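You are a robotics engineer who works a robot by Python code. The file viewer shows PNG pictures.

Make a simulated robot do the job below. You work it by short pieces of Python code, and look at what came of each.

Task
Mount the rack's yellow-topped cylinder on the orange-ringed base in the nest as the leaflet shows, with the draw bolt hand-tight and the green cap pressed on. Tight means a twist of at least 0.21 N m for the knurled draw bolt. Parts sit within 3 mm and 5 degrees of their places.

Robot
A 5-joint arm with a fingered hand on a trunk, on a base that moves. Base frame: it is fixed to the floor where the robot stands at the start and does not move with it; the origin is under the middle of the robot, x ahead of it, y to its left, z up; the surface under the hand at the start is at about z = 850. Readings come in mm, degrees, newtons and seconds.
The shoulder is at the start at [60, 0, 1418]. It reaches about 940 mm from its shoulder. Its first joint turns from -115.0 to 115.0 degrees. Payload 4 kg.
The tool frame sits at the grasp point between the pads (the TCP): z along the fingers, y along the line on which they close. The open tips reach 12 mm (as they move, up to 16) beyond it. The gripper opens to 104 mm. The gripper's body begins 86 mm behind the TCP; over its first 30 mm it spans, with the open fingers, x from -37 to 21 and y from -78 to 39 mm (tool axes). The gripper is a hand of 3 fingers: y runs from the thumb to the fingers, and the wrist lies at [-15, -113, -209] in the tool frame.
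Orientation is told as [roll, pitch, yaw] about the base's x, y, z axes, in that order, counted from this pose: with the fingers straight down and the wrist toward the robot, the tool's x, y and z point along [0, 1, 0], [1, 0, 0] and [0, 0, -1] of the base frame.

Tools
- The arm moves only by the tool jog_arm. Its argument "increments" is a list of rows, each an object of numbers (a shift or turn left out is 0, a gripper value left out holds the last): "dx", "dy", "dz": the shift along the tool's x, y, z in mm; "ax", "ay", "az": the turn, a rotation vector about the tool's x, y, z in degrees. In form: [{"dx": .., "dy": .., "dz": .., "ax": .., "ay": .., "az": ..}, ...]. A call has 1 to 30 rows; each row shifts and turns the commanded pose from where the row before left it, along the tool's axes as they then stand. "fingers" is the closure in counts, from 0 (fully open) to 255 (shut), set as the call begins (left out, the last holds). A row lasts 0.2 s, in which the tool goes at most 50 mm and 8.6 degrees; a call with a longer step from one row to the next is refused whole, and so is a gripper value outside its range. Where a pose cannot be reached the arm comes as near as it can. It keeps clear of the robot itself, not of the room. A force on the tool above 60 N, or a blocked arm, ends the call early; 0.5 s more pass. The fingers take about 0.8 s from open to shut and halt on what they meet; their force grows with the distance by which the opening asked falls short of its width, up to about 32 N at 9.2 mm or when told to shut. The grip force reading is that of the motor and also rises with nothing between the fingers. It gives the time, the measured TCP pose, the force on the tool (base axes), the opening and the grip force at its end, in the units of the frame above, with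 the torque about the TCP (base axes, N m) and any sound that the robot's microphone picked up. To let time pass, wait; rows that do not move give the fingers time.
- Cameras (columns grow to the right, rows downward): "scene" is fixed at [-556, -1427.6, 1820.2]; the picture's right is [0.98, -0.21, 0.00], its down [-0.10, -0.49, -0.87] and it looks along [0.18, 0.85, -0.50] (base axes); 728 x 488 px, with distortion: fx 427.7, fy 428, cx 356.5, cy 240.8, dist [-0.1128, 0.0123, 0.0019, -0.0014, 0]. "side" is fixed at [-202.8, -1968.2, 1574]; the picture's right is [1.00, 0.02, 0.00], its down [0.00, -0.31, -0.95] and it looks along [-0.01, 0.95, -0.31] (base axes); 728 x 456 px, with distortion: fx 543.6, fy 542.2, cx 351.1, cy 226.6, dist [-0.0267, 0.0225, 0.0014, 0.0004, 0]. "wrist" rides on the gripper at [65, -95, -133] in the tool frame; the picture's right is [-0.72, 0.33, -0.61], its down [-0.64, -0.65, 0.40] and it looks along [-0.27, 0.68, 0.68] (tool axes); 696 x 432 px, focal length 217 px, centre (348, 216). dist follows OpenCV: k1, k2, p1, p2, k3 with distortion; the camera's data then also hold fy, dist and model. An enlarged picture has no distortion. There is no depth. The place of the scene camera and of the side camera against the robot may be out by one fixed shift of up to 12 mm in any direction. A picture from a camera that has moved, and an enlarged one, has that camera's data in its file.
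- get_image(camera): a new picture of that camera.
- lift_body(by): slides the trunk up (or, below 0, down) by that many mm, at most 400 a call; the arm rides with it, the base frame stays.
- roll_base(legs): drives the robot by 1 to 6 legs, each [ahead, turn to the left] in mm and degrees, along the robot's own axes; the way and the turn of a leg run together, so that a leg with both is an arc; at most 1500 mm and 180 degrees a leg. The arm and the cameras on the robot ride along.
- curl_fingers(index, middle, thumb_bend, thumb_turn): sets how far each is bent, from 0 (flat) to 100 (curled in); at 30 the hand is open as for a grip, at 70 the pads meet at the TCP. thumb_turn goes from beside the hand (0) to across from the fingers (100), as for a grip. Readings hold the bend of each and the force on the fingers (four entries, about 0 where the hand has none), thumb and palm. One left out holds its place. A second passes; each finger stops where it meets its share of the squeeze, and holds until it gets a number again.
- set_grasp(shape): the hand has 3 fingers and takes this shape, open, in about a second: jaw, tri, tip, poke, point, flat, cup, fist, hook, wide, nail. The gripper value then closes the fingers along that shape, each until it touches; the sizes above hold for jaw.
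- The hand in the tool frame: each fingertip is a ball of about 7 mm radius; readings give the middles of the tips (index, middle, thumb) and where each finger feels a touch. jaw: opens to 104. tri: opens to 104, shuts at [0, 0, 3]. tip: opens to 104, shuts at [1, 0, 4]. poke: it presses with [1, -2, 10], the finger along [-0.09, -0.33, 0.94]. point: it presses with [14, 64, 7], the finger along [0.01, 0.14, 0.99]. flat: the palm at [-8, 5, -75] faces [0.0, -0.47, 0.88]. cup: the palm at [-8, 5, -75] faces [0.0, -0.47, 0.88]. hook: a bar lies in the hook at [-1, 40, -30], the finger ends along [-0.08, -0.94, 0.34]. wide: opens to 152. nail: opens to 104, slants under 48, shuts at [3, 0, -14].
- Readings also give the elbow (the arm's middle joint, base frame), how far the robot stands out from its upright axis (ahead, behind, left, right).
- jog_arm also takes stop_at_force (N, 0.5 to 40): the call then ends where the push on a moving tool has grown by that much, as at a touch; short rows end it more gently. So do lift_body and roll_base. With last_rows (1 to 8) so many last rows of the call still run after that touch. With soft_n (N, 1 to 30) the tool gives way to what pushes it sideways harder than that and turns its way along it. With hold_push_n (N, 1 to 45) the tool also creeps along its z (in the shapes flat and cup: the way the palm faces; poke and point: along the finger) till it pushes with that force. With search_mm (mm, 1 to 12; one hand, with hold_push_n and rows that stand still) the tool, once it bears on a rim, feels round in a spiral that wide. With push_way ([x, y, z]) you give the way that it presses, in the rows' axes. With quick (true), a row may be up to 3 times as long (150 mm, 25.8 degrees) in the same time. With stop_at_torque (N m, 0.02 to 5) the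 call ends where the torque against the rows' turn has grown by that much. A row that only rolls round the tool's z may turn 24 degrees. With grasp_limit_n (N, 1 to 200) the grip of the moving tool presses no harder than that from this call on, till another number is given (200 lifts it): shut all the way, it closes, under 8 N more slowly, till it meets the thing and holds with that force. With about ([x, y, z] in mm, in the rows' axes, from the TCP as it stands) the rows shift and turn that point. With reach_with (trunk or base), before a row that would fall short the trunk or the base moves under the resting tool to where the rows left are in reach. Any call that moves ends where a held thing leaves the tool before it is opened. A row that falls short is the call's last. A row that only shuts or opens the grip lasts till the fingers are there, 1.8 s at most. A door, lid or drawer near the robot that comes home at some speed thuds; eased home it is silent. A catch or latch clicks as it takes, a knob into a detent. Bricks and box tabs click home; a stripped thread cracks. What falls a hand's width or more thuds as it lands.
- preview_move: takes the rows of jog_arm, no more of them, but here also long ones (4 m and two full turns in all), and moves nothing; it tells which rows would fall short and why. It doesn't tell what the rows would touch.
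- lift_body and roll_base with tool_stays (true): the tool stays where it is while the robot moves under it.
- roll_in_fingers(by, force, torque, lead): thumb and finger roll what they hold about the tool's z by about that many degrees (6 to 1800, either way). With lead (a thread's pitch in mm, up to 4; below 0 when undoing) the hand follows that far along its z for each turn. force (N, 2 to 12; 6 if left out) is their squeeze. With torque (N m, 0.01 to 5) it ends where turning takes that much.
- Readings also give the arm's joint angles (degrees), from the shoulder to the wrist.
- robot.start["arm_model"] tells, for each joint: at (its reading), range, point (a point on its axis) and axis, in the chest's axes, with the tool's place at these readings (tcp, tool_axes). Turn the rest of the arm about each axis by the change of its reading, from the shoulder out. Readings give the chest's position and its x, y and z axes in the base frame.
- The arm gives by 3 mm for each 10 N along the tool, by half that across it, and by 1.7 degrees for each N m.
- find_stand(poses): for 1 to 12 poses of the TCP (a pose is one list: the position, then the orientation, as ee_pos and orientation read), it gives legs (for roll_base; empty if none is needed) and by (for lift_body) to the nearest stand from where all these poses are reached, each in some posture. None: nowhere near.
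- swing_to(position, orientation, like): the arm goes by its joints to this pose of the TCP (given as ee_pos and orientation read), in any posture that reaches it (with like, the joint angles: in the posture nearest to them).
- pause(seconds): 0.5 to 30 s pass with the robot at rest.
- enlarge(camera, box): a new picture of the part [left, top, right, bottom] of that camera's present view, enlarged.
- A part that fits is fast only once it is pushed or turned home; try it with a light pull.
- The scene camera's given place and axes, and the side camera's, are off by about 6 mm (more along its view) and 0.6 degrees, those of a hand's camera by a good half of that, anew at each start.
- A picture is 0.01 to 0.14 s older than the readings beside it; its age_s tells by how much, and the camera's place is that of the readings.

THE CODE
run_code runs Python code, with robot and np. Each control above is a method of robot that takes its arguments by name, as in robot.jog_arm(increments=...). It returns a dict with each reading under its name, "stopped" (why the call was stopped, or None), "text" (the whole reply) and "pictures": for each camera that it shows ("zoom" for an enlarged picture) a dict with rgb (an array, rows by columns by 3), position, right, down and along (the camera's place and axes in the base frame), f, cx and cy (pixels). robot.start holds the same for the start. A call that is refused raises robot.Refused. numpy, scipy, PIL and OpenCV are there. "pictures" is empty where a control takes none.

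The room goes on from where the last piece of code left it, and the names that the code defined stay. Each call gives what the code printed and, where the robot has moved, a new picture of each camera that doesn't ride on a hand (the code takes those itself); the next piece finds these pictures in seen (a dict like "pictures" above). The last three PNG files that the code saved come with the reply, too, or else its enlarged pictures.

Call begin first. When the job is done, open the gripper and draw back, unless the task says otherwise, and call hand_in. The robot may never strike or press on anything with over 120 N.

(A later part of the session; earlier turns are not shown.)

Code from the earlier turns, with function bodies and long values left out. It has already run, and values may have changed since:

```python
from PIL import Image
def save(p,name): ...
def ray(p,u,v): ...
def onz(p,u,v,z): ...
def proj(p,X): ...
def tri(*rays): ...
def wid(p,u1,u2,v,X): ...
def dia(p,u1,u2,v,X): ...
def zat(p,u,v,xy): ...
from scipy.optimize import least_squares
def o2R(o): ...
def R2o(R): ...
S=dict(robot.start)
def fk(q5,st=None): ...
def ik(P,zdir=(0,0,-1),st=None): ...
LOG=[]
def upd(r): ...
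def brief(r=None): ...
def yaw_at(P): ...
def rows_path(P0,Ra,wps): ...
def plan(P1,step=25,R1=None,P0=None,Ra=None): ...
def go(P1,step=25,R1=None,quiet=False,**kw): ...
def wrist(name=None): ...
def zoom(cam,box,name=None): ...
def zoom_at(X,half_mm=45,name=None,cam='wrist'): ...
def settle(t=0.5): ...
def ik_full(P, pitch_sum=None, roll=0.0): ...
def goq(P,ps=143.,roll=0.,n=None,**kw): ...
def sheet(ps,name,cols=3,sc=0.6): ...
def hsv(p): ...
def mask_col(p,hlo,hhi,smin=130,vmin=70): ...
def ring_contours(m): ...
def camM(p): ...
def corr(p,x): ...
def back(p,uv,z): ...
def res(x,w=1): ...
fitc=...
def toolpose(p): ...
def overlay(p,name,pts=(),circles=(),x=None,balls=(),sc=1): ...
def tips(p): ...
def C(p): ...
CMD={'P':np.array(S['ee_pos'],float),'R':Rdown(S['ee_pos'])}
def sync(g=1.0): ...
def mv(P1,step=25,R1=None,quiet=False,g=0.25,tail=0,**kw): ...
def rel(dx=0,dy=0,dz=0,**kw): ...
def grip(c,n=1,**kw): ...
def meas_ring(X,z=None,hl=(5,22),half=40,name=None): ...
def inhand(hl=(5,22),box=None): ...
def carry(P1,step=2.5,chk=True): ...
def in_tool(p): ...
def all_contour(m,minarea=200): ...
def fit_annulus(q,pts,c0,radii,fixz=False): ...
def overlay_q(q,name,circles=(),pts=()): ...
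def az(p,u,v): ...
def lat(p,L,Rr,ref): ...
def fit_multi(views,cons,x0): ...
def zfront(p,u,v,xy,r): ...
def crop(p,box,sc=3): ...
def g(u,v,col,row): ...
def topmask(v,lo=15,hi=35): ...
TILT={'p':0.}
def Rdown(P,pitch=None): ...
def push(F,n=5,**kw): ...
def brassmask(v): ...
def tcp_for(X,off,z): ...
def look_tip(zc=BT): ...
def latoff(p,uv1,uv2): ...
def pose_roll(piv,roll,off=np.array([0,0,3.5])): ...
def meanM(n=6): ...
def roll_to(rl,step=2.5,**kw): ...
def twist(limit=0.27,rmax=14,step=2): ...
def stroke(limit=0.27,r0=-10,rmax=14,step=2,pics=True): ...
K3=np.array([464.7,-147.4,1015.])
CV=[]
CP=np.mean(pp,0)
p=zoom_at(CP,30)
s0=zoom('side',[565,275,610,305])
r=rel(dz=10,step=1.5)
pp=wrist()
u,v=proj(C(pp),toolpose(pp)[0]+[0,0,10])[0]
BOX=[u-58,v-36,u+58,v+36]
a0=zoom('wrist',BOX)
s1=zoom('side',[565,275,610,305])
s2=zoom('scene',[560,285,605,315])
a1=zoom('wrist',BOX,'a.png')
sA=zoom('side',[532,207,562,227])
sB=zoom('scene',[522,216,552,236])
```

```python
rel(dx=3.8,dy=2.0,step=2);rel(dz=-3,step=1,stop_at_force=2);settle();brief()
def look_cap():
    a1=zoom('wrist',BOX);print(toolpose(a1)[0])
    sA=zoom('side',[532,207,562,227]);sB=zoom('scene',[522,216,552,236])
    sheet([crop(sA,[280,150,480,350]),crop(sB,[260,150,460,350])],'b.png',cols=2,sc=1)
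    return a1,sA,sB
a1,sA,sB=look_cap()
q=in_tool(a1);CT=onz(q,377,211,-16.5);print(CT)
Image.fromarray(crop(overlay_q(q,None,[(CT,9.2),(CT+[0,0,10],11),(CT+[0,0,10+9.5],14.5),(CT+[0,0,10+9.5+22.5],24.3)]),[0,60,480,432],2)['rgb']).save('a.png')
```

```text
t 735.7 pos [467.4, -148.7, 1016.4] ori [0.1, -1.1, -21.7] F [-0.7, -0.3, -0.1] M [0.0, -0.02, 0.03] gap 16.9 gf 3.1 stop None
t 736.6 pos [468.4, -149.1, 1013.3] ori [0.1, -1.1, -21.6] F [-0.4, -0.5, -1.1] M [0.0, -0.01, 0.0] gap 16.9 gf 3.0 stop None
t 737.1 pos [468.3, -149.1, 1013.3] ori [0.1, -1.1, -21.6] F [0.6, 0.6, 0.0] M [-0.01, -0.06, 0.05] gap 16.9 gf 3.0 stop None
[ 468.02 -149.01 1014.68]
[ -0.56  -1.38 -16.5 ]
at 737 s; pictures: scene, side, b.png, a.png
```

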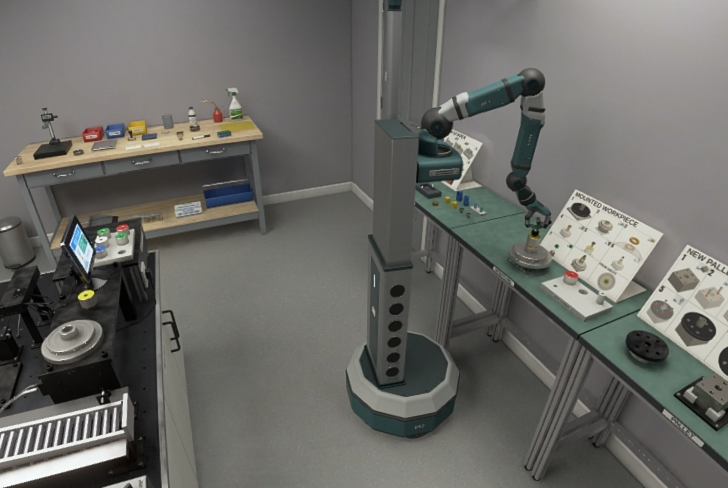

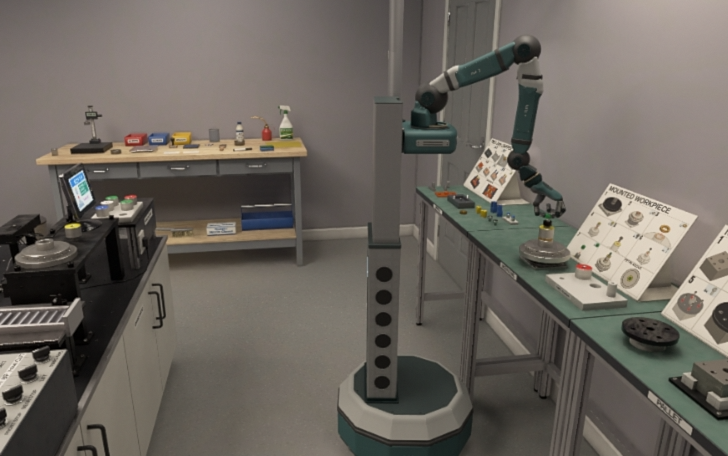

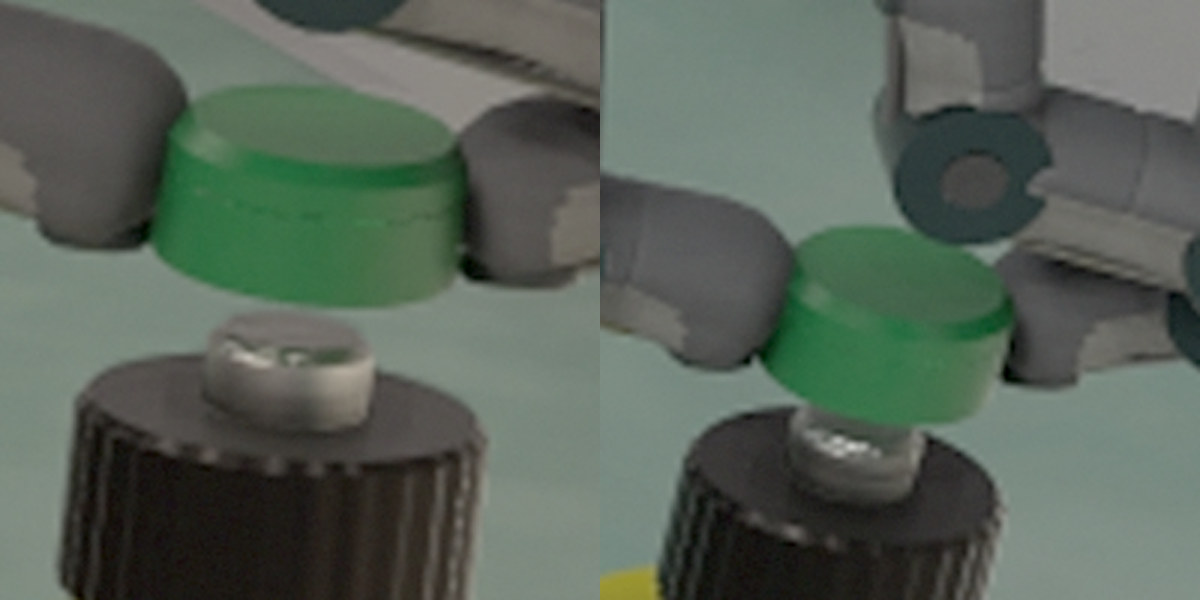

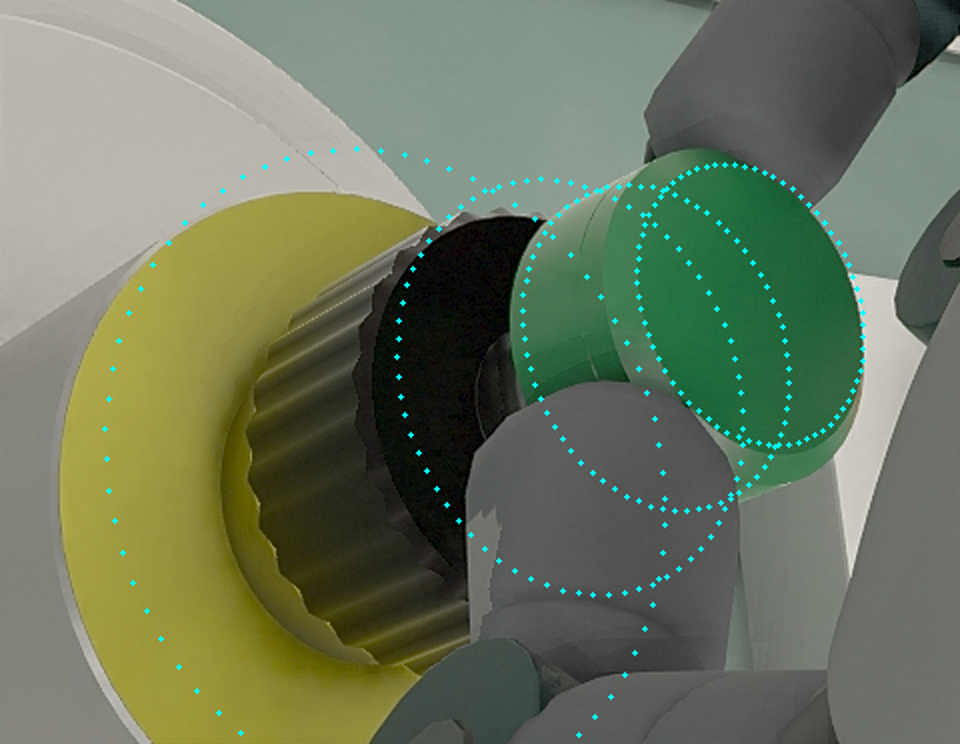

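```python
def rel_cap(a1,zb):
    q=C(a1)
    pts=all_contour(mask_col(a1,22,40,smin=120,vmin=50))
    x0,fr=fit_annulus(q,pts,np.r_[K3[:2],986.2],[24.3]);print('yellow',x0,fr)
    m=mask_col(a1,50,85,smin=120,vmin=25)
    return q,x0
q,x0=rel_cap(a1,0)
dz=x0[2]-986.2
for h in(5.8,6.3,6.8): print(h,onz(q,374,210,1015+h+10+dz)-x0)
CT=onz(q,374,210,1031.3+dz)
Image.fromarray(crop(overlay_q(q,None,[(CT,9.2),(CT-[0,0,10],11),(np.r_[x0[:2],1008.7+dz],14.5),(np.r_[x0[:2],1008.7+dz],6),(x0,24.3)]),[0,60,480,432],2)['rgb']).save('a.png')
```

```text
yellow [ 479.79 -162.02  952.42] 0.09631490787269682
5.8 [  5.17 -13.14  44.6 ]
6.3 [  4.89 -12.74  45.1 ]
6.8 [  4.62 -12.35  45.6 ]
at 737 s; pictures: a.png
```

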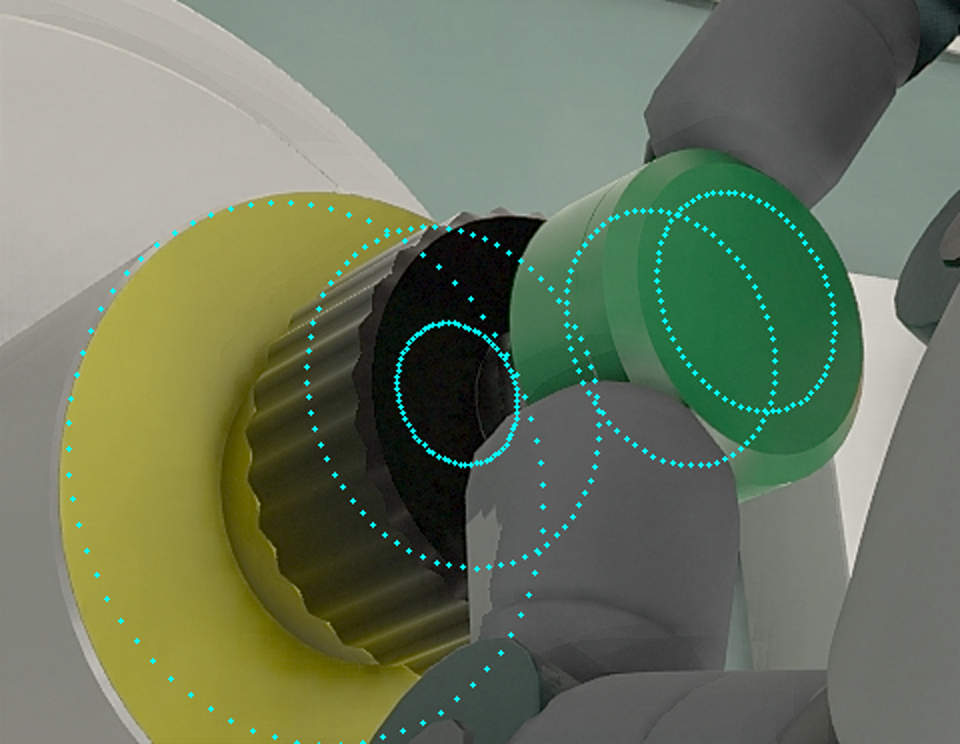

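```python
def cp(l): return np.array(l,float)/2+[0,60]
q=C(a1)
def fitr(pts,z,r,x0):
    s=least_squares(lambda x:np.linalg.norm(back(q,pts,z)[:,:2]-x,axis=1)-r,x0);return s.x,np.abs(s.fun).max().round(2)
print('yellow',fitr(cp([(60,480),(75,375),(130,275),(215,207),(300,192),(380,203),(430,221),(75,600),(115,690),(148,742)]),986.2,24.3,K3[:2]))
print('knob',fitr(cp([(373,380),(385,310),(420,255),(470,222),(520,215),(385,460),(420,530),(460,575)]),1008.7,13.8,K3[:2]))
print('nub',fitr(cp([(477,390),(483,350),(485,435)]),1008.7,6,K3[:2]))
for zb in(1020.8,1021.3,1021.8):
    print(zb,'cap bottom',fitr(cp([(511,310),(520,258),(545,218),(515,370),(524,405)]),zb,11.1,K3[:2]),'top',fitc(back(q,cp([(640,260),(650,195),(710,164),(800,205),(860,330),(840,425),(785,453),(700,410)]),zb+10)))
```

```text
yellow (array([ 464.04, -147.38]), np.float64(0.31))
knob (array([ 465.24, -148.24]), np.float64(0.25))
nub (array([ 465.78, -148.6 ]), np.float64(0.13))
1020.8 cap bottom (array([ 465.79, -148.18]), np.float64(0.18)) top [ 466.18 -149.03    9.34]
1021.3 cap bottom (array([ 465.54, -147.87]), np.float64(0.17)) top [ 465.9  -148.64    9.3 ]
1021.8 cap bottom (array([ 465.29, -147.55]), np.float64(0.17)) top [ 465.63 -148.25    9.26]
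at 737 s; pictures: none, as the robot has not moved
```

```python
r=rel(dx=-0.5,dz=-4,step=1,stop_at_force=2)
a1,sA,sB=look_cap();Image.open('b.png').save('a.png')
if not r['stopped']: r=rel(dz=-10,step=0.7,stop_at_force=2.5)
print(r['text'])
a1,sA,sB=look_cap()
```

```text
t 738.5 pos [467.5, -148.6, 1010.2] ori [0.1, -1.1, -21.6] F [0.3, -0.1, -0.3] M [0.02, 0.0, -0.01] gap 16.9 gf 3.5 stop None
[ 466.99 -148.65 1009.26]
t 741.7 pos [467.0, -147.6, 1002.5] ori [0.1, -1.1, -21.6] F [0.4, -0.9, 0.5] M [0.02, 0.0, -0.02] gap 17.4 gf 2.9 stop stopped in row 14: the force on the tool changed by as much as was asked; the commanded pose now lies on the row's line, as far along as the tool got
time_s: 741.7
ee_pos: [467.0, -147.6, 1002.5]
orientation: [0.1, -1.1, -21.6]
contact_force: [0.4, -0.9, 0.5]
moment: [0.02, 0.0, -0.02]
finger_gap: 17.4
grasp_force: 2.9
shape: nail
bend: [73.0, 97.0, 50.0, 100.0]
finger forces: [4.9, 0.1, 0.1, 0.0, 3.4, 0.1]
fingertips: [[2.8, 14.0, -15.7], [-9.1, -4.7, -53.6], [2.5, -17.9, -15.2]]
touch: [[2.2, 10.9, -11.3], -, [-0.1, -12.2, -13.9]]
joint angles: [21.1, 58.2, 0.0, 127.1, 0.0, -43.5, 0.2]
elbow: [349.0, -119.0, 1563.1]
joints allow a turn about the tool's z of: [0.0, 0.0]
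trunk travel left (down, up): [-931.0, 59.0]
robot x, y, heading: [4.3, -4.5, -0.5]
stands out: [524.0, 286.0, 326.0, 326.0]
chest position: [0.6, -4.4, 1418.9]
chest axes: [[1.0, -0.0068, 0.0], [0.0068, 1.0, 0.0], [0.0, 0.0, 1.0]]
stopped in row 14: the force on the tool changed by as much as was asked; the commanded pose now lies on the row's line, as far along as the tool got
[ 467.43 -149.37 1001.35]
at 742 s; pictures: scene, side, a.png, b.png
```

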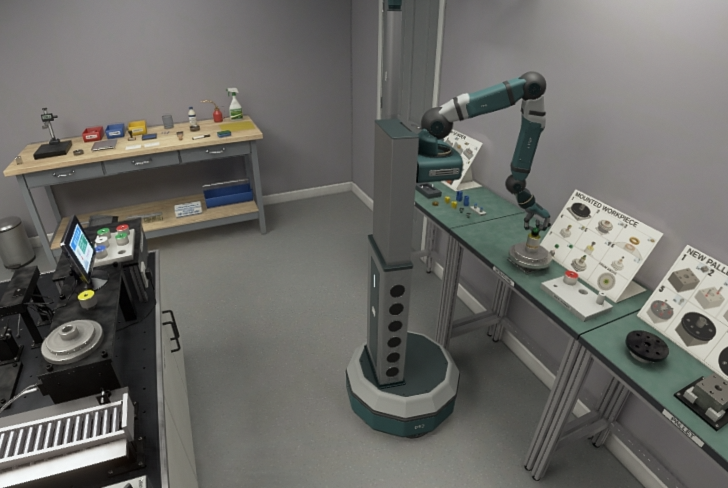

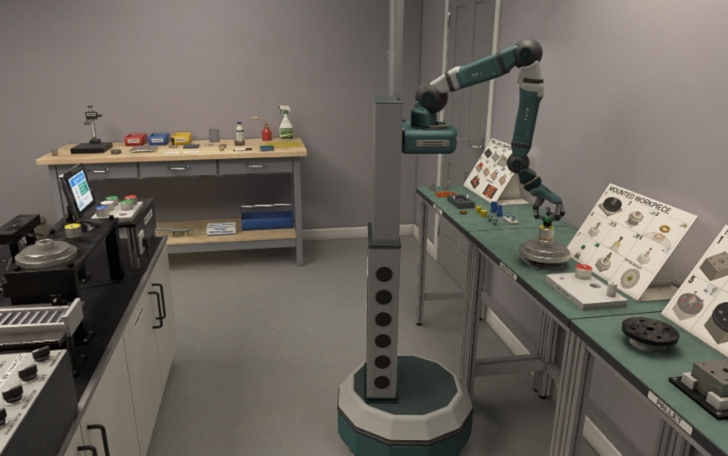

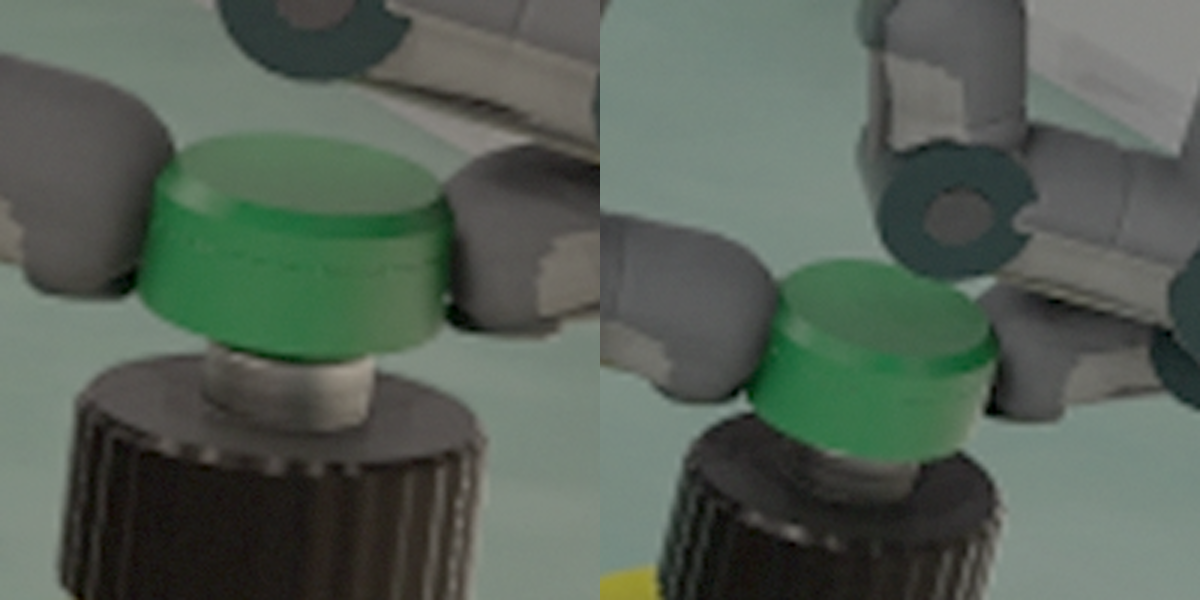

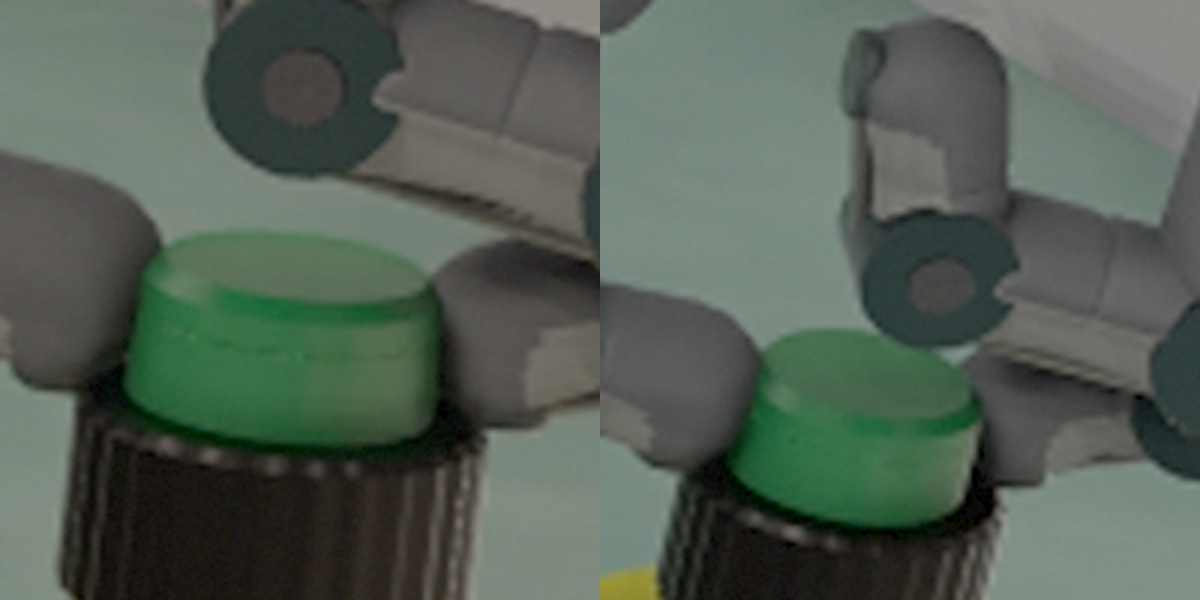

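```python
grip(172,n=4)
c0=zoom('side',[532,207,562,227])
rel(dz=45,step=8,quiet=True);TILT['p']=0
upd(robot.set_grasp(shape='poke'));print(S['fingertips'])
K4=np.array([464.9,-147.7,1019.5])
mv(tcp_for(K4,[1,-2],1040),step=5);settle();print(S['fingertips'])
a=zoom_at(K4,25);overlay(a,'a.png',pts=[K4]+tips(a),circles=[(K4,9.2)])
c1=zoom('side',[532,207,562,227]);c2=zoom('scene',[522,216,552,236])
sheet([crop(c0,[280,150,480,350]),crop(c1,[280,150,480,350]),crop(c2,[260,150,460,350])],'b.png',cols=3,sc=0.8)
```

```text
t 743.2 pos [467.7, -149.2, 1001.9] ori [0.1, -1.1, -21.7] F [0.4, -0.8, -0.2] M [0.0, 0.01, -0.03] gap 34.7 gf 0.1 stop None
  tips [[2.4, 24.1, -12.9], [-9.4, -3.9, -47.9], [1.6, -24.6, -14.7]] ff [0.0, 0.0, 0.0, 0.0, 0.0, 0.0] touch None
[[2.3, 4.3, 3.8], [-9.5, -3.1, -42.2], [9.7, 0.8, -39.7]]
t 747.4 pos [465.6, -150.6, 1039.6] ori [-0.2, -0.3, -21.7] F [-0.2, 0.9, -0.1] M [-0.01, 0.0, -0.01] gap 0.3 gf 0.1 stop None
[[2.4, 0.6, 3.0], [-9.6, -4.0, -46.4], [6.8, -3.3, -41.0]]
at 748 s; pictures: scene, side, a.png, b.png
```

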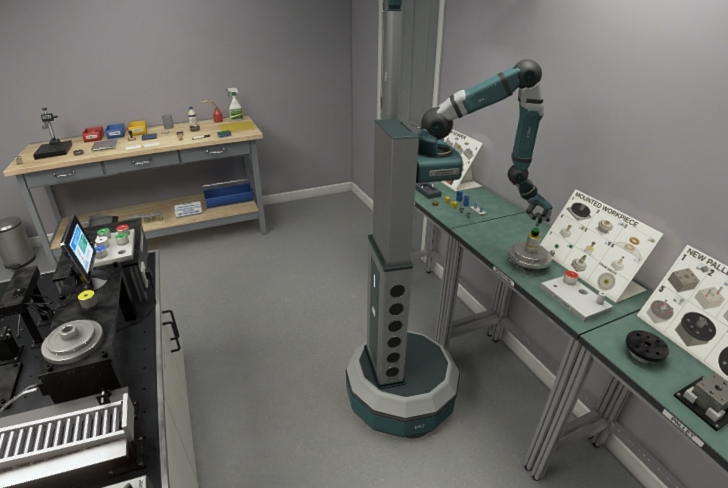

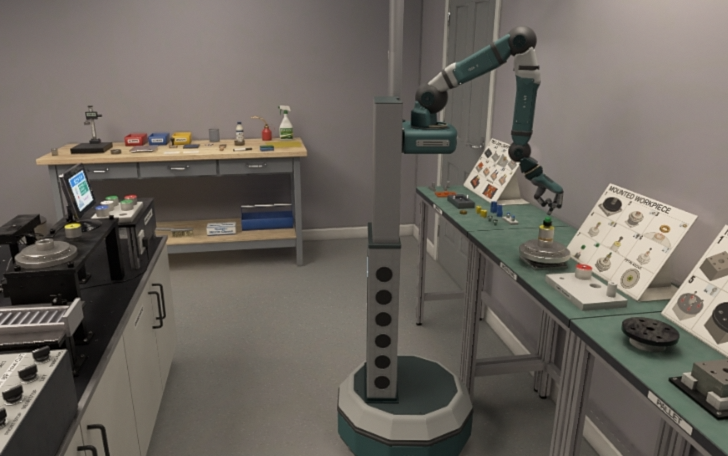

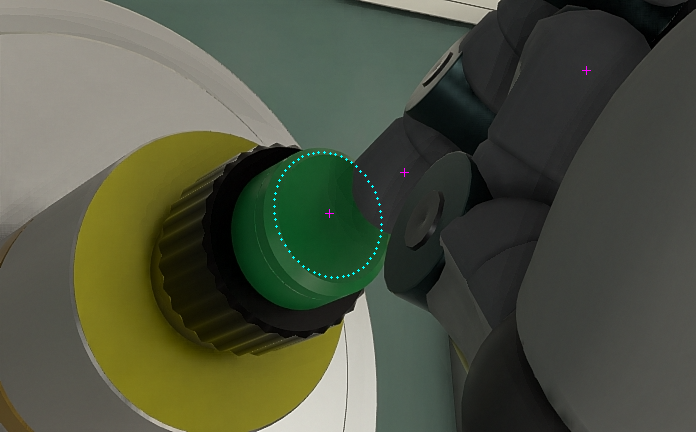

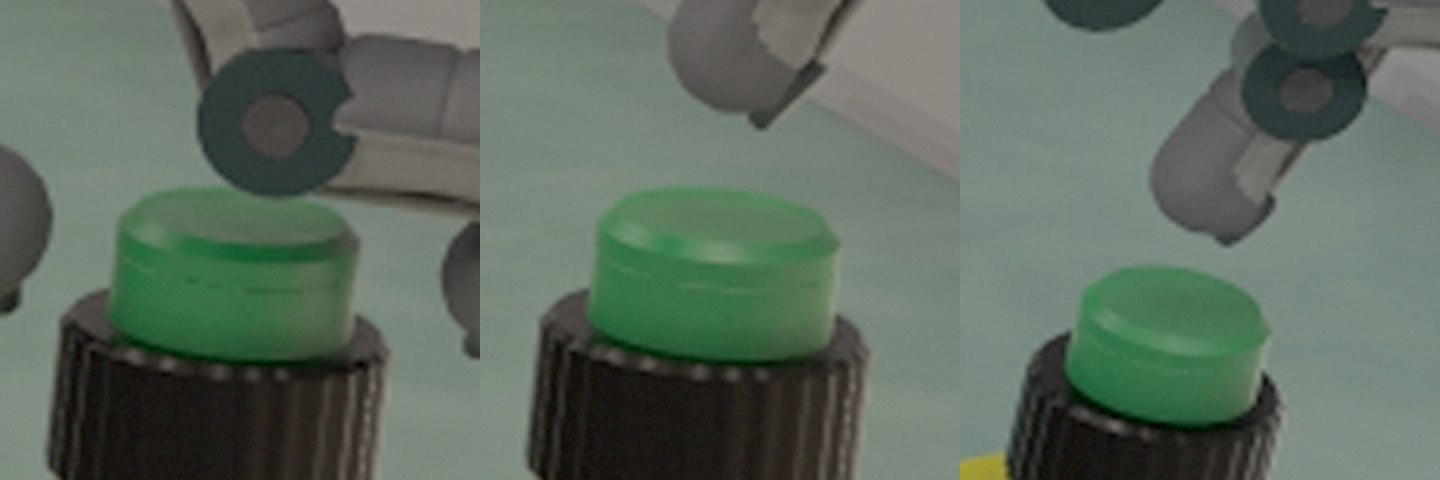

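```python
rel(dx=-2.2,dy=1.2,dz=-3,step=2)
r=rel(dz=-12,step=1,stop_at_force=3);print(r.get('touch'))
CS=[zoom('side',[532,207,562,227])]
for i in range(8):
    r=rel(dz=-1.0,tail=2);extra=[l for l in r['text'].split('\n') if 'sound' in l or 'click' in l or 'heard' in l];print('    ',extra,r.get('touch'),[k for k in r if k not in LOG[-2] and k!='pictures'])
    if r['contact_force'][2]>18 or r['stopped'] or extra: break
CS.append(zoom('side',[532,207,562,227]))
sheet([crop(c,[280,150,480,350]) for c in CS],'b.png',cols=2,sc=1)
```

```text
t 748.6 pos [462.1, -149.6, 1037.7] ori [0.0, -0.4, -21.8] F [-0.2, 0.5, 0.2] M [0.02, 0.02, -0.01] gap 0.3 gf 0.1 stop None
t 750.9 pos [461.4, -148.4, 1030.7] ori [0.0, -0.4, -21.8] F [-0.7, 0.1, 2.1] M [0.0, -0.03, -0.01] gap 0.3 gf 0.1 stop stopped in row 9: the force on the tool changed by as much as was asked; the commanded pose now lies on the row's line, as far along as the tool got
[[5.6, 5.5, 10.5], None, None]
t 752.0 pos [461.8, -148.3, 1030.5] ori [0.0, -0.1, -21.5] F [-0.3, 0.0, 0.6] M [0.02, 0.03, 0.0] gap 0.3 gf 0.1 stop None
     [] None ['mean force']
t 752.8 pos [463.7, -149.8, 1030.4] ori [0.0, -0.1, -21.6] F [-0.6, 0.0, 2.1] M [0.01, -0.02, -0.02] gap 0.3 gf 0.0 stop None
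     ['heard: snap'] [[5.2, 2.8, 10.4], None, None] ['touch', 'heard']
at 753 s; pictures: scene, side, b.png
```

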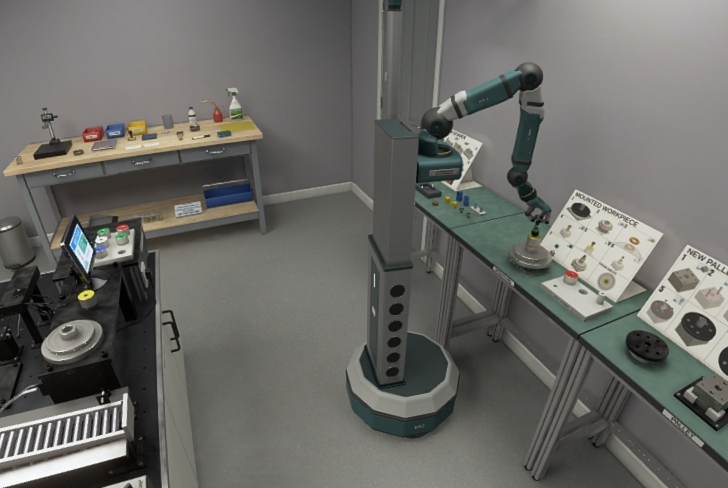

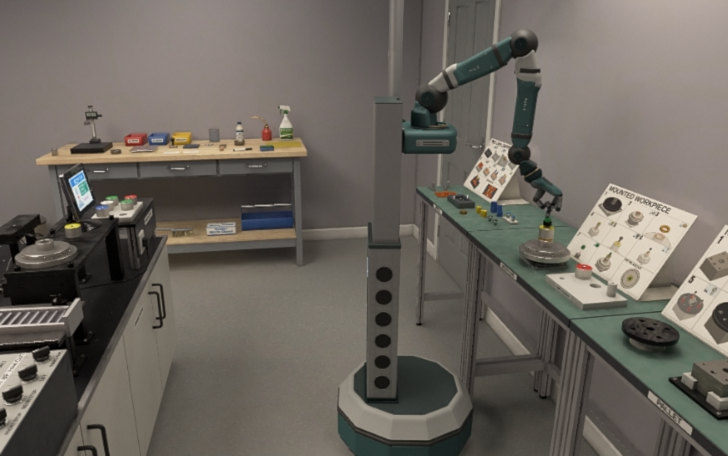

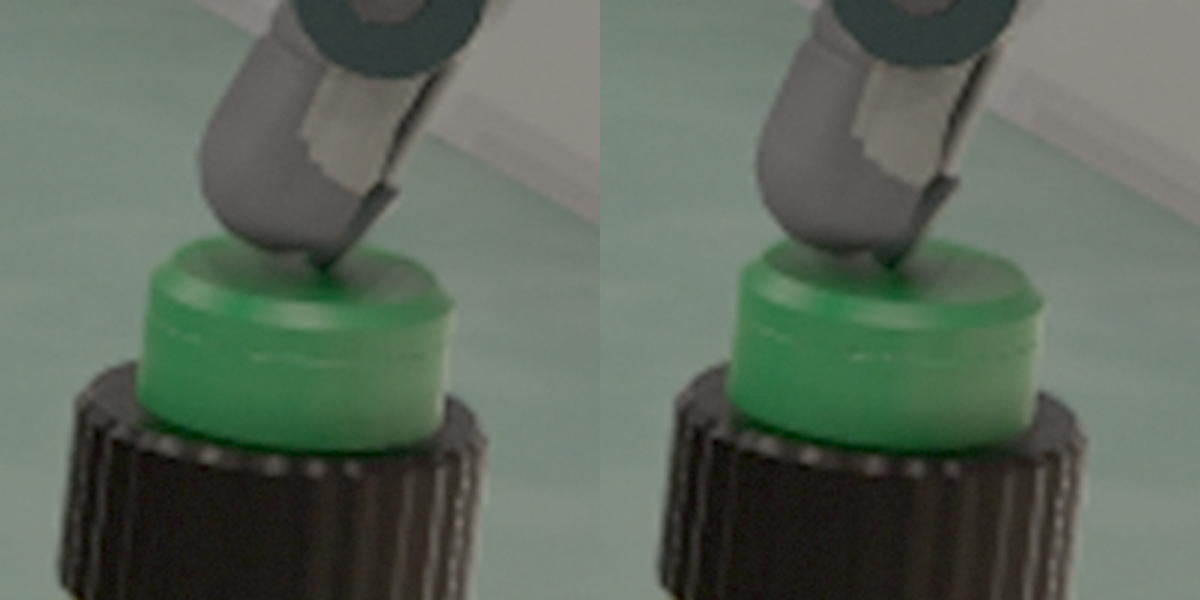

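```python
for i in range(6):
    r=rel(dz=-1.0,tail=2);print('    ',r.get('heard'),r.get('touch'))
    if r['contact_force'][2]>9 or r['stopped']: break
CS=[zoom('side',[532,207,562,227])]
rel(dz=35,step=6)
CS.append(zoom('side',[532,207,562,227]))
sheet([crop(c,[280,150,480,350]) for c in CS],'b.png',cols=2,sc=1)
print([(l['time_s'],l['heard']) for l in LOG if l.get('heard')])
print('max force',max((np.linalg.norm(l['contact_force']),l['time_s']) for l in LOG))
```

```text
t 753.9 pos [462.1, -149.1, 1030.8] ori [0.0, -0.2, -21.6] F [-1.4, 0.1, 8.6] M [0.01, 0.0, -0.01] gap 0.3 gf 0.1 stop None
     None [[5.2, 2.1, 11.2], None, None]
t 754.8 pos [461.4, -150.1, 1030.0] ori [0.0, -0.2, -21.6] F [-1.9, 0.1, 8.1] M [0.05, -0.02, -0.06] gap 0.3 gf 0.1 stop None
     None [[5.3, 3.1, 9.8], None, None]
t 755.5 pos [461.7, -150.1, 1030.3] ori [0.1, -0.3, -21.7] F [-3.9, -1.2, 13.9] M [0.03, -0.06, -0.02] gap 0.3 gf 0.1 stop None
     None [[5.2, 3.5, 10.6], None, None]
t 757.1 pos [463.9, -149.0, 1062.3] ori [-0.2, -0.1, -21.7] F [0.1, -0.2, -0.1] M [-0.01, -0.01, -0.01] gap 0.3 gf 0.1 stop None
[(752.8, 'snap')]
max force (np.float64(18.904761305025776), 132.0)
at 757 s; pictures: scene, side, b.png
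```

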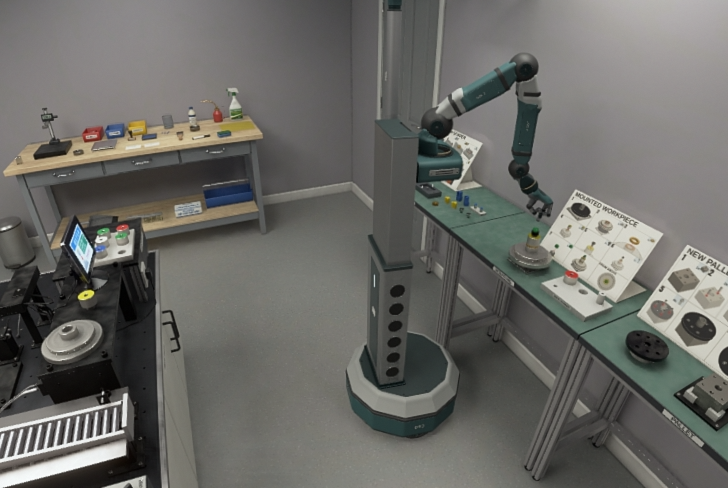

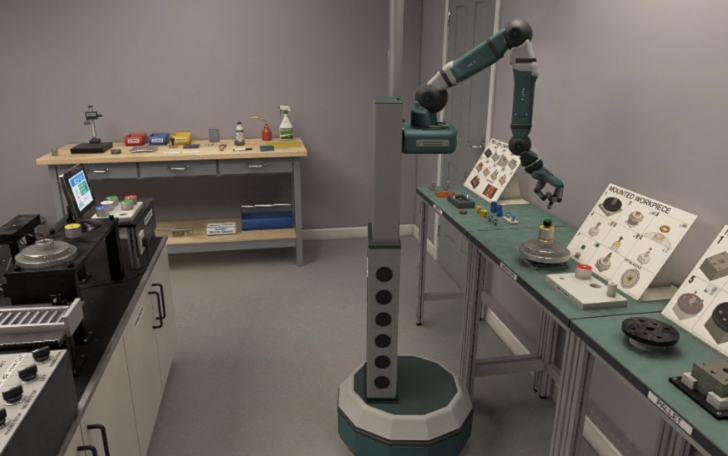

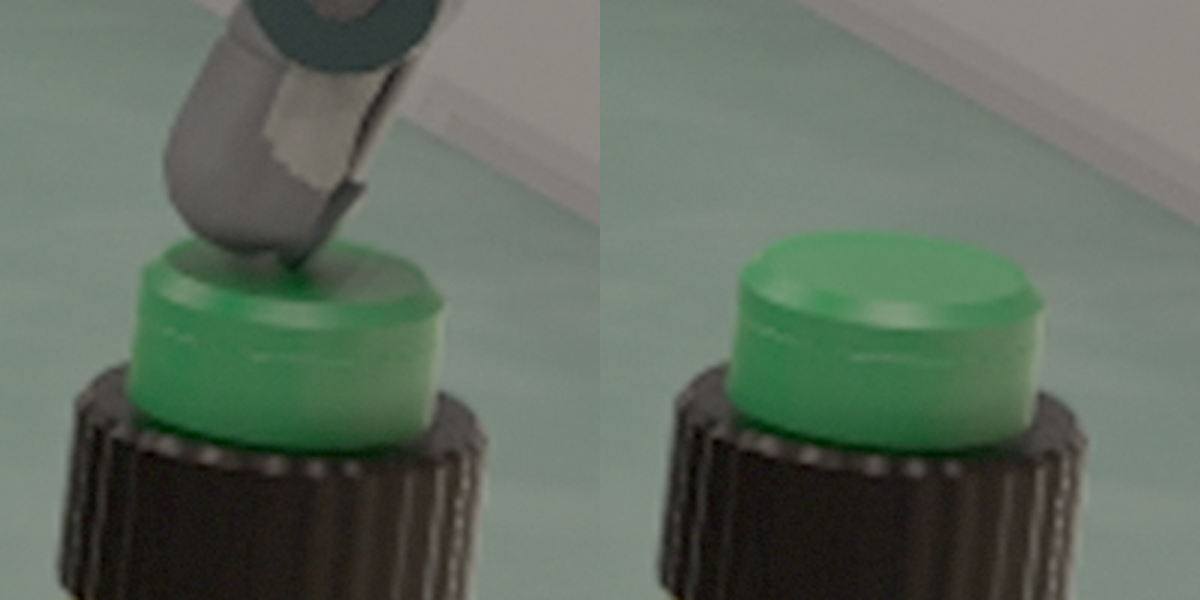

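```python
upd(robot.set_grasp(shape='tip'))
grip(160,n=4,grasp_limit_n=3)
mv([K4[0],K4[1],1040],quiet=True);mv([K4[0],K4[1],1019.5],step=3,stop_at_force=3)
grip(255,n=8,grasp_limit_n=3)
CS=[zoom('side',[532,207,562,227])]
for i in range(4):
    r=rel(dz=1.0,tail=3);print('    ',r.get('heard'),r.get('touch'),r.get('mean force'))
    if r['stopped'] or r['contact_force'][2]<-1.8: break
CS.append(zoom('side',[532,207,562,227]))
grip(150,n=3)
sync(1);CMD['R']=Rdown(CMD['P'])
rel(dz=40,step=8)
CS.append(zoom('side',[532,207,562,227]))
sheet([crop(c,[280,150,480,350]) for c in CS],'b.png',cols=3,sc=0.8)
```

```text
t 759.9 pos [464.1, -149.0, 1061.9] ori [-0.2, 0.0, -21.7] F [0.1, 0.1, -0.4] M [0.02, 0.0, -0.01] gap 39.5 gf 0.0 stop None
  tips [[0.2, 25.9, 4.1], [-9.6, -4.0, -46.4], [-0.7, -27.9, 2.3]] ff [0.0, 0.0, 0.0, 0.1, 0.0, 0.0] touch None
t 762.3 pos [463.1, -148.6, 1018.9] ori [-0.1, 0.0, -21.6] F [-0.7, -0.4, -0.5] M [-0.02, 0.0, -0.02] gap 39.4 gf 0.1 stop None
t 765.3 pos [463.4, -148.6, 1019.2] ori [-0.1, -0.1, -21.6] F [1.4, -0.2, 0.8] M [-0.01, -0.04, 0.01] gap 18.0 gf 3.0 stop None
  tips [[0.3, 18.5, 4.3], [-9.1, -3.8, -52.8], [-0.1, -15.6, 3.9]] ff [4.0, 0.0, 0.1, 0.1, 2.5, 0.0] touch [[0.0, 14.0, 4.6], None, [0.9, -8.3, 4.0]]
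t 766.2 pos [464.5, -148.4, 1020.4] ori [-0.1, 0.0, -21.6] F [-0.7, -0.2, 0.0] M [0.01, -0.01, 0.03] gap 17.8 gf 2.5 stop None
     None [[0.6, 11.7, 3.9], None, [0.9, -10.1, 4.0]] [-0.27, -0.38, -0.17]
t 767.2 pos [464.0, -148.2, 1020.5] ori [-0.1, 0.0, -21.6] F [-1.8, -0.9, -0.5] M [0.02, 0.0, 0.02] gap 15.3 gf 2.8 stop None
     None [[0.9, 12.0, 5.0], None, [0.4, -9.5, 4.8]] [-0.87, -0.55, -0.85]
t 768.0 pos [464.0, -148.3, 1020.9] ori [-0.1, 0.0, -21.6] F [-0.7, -0.6, -1.7] M [0.0, 0.01, 0.01] gap 15.0 gf 3.5 stop None
     None [[-0.4, 12.3, 5.2], None, [0.4, -10.4, 4.7]] [-0.47, -0.43, -1.96]
t 768.9 pos [463.6, -148.4, 1023.5] ori [-0.1, 0.0, -21.6] F [0.1, -0.6, -3.1] M [0.02, 0.03, -0.05] gap 14.7 gf 3.0 stop None
     None [[0.4, 12.3, 3.7], None, [0.4, -10.0, 3.7]] [-0.14, -0.45, -2.2]
t 770.7 pos [463.8, -149.0, 1023.5] ori [-0.1, 0.0, -21.6] F [-0.3, 0.3, 0.9] M [0.01, -0.01, -0.02] gap 40.9 gf 0.0 stop None
  tips [[-0.4, 29.0, 4.0], [-8.6, -4.0, -47.8], [0.2, -30.1, 3.0]] ff [0.0, 0.0, 0.0, 0.1, 0.0, 0.0] touch None
t 772.2 pos [464.1, -147.2, 1064.0] ori [-0.1, -0.1, -21.6] F [-0.1, 0.3, -0.3] M [0.0, -0.03, -0.01] gap 40.9 gf 0.0 stop None
at 772 s; pictures: scene, side, b.png
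```

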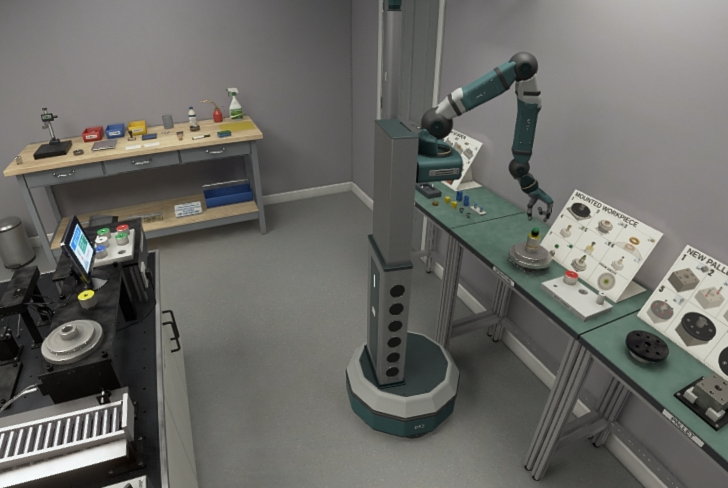

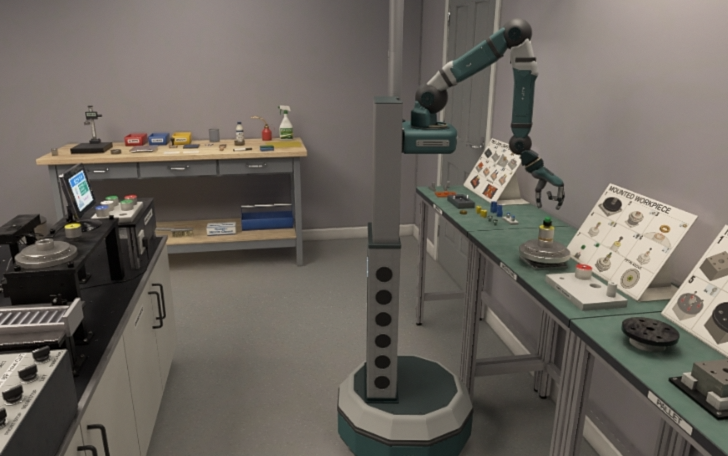

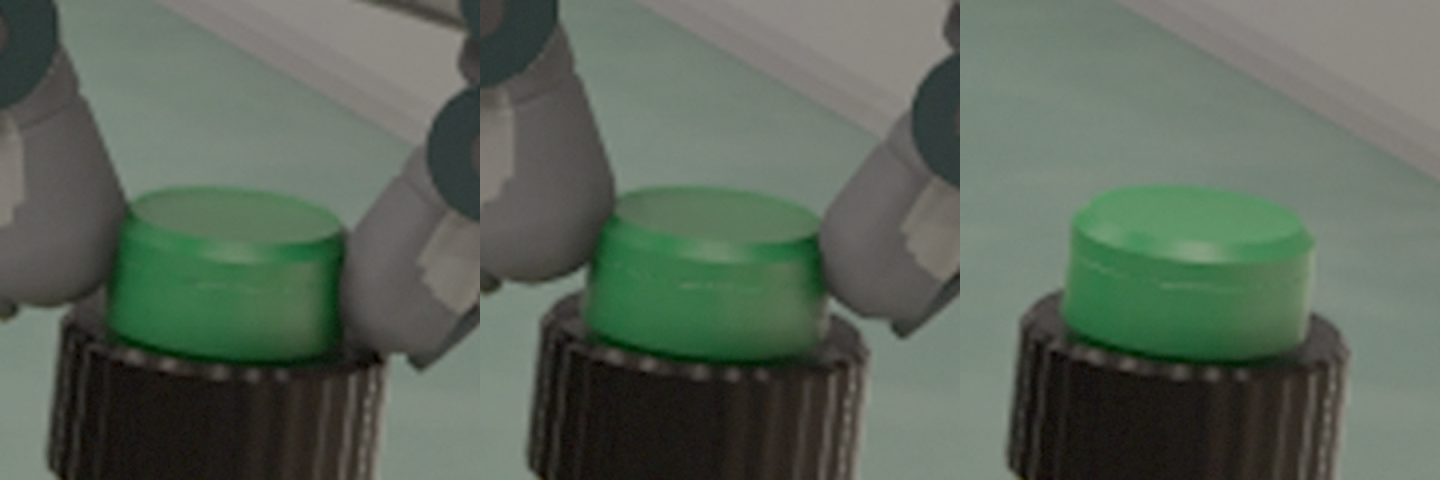

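```python
mv([490,-205,1085],quiet=True);settle();a=zoom_at([464.8,-147.6,985],70,'a.png')
upd(robot.set_grasp(shape='jaw'))
mv([420,20,1110],fingers=0,grasp_limit_n=200);settle(2);brief()
f1=zoom('side',[505,200,655,315]);f2=zoom('scene',[490,205,650,325])
sheet([f1,f2],'b.png',cols=2,sc=1)
f3=zoom('side',[515,208,580,272],'c.png')
print([(l['time_s'],l['heard']) for l in LOG if l.get('heard')])
```

```text
t 777.1 pos [426.8, -0.3, 1107.7] ori [0.1, -0.1, -1.5] F [1.2, -0.2, -1.0] M [-0.02, 0.0, 0.01] gap 96.9 gf 0.1 stop None
t 779.5 pos [426.4, 0.7, 1107.8] ori [0.1, -0.1, -1.6] F [-0.3, -0.4, -0.2] M [0.02, -0.03, 0.01] gap 96.9 gf 0.2 stop None
[(752.8, 'snap')]
at 782 s; pictures: scene, side, a.png, b.png, c.png
```

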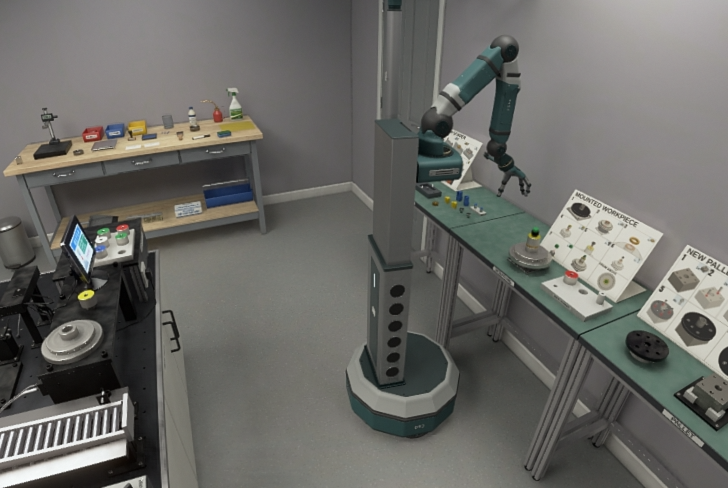

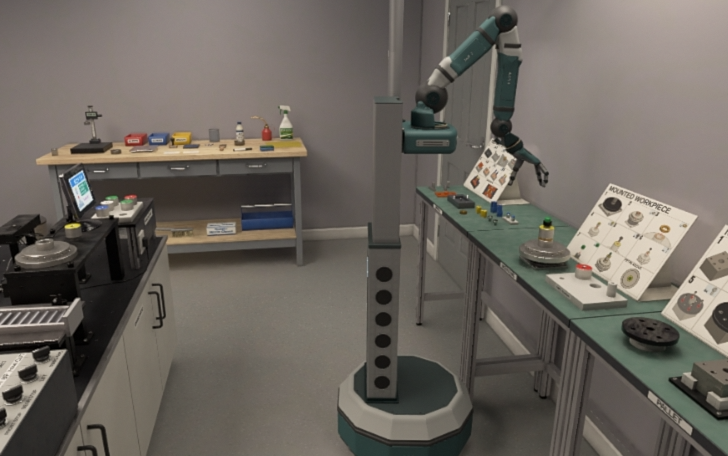

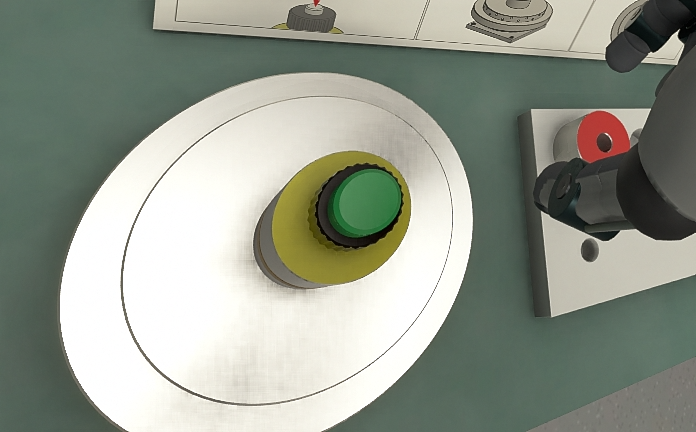

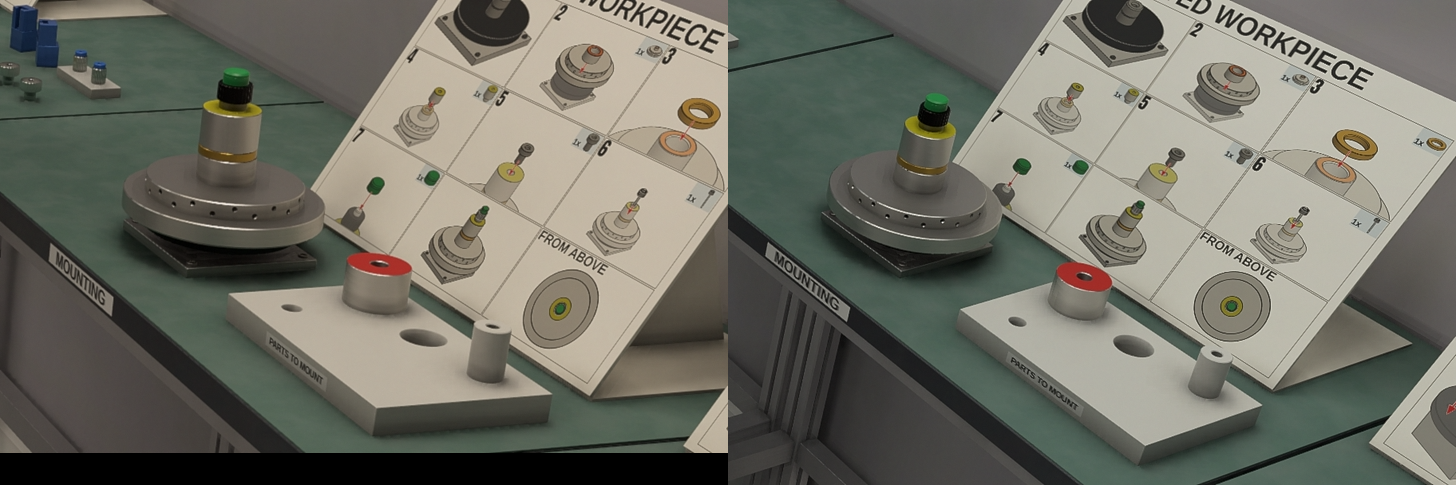

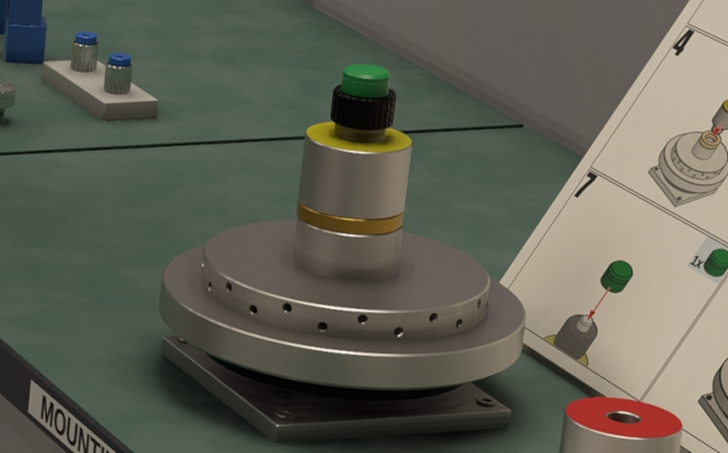

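Request:
hand_in()

```text
Handed in.
```

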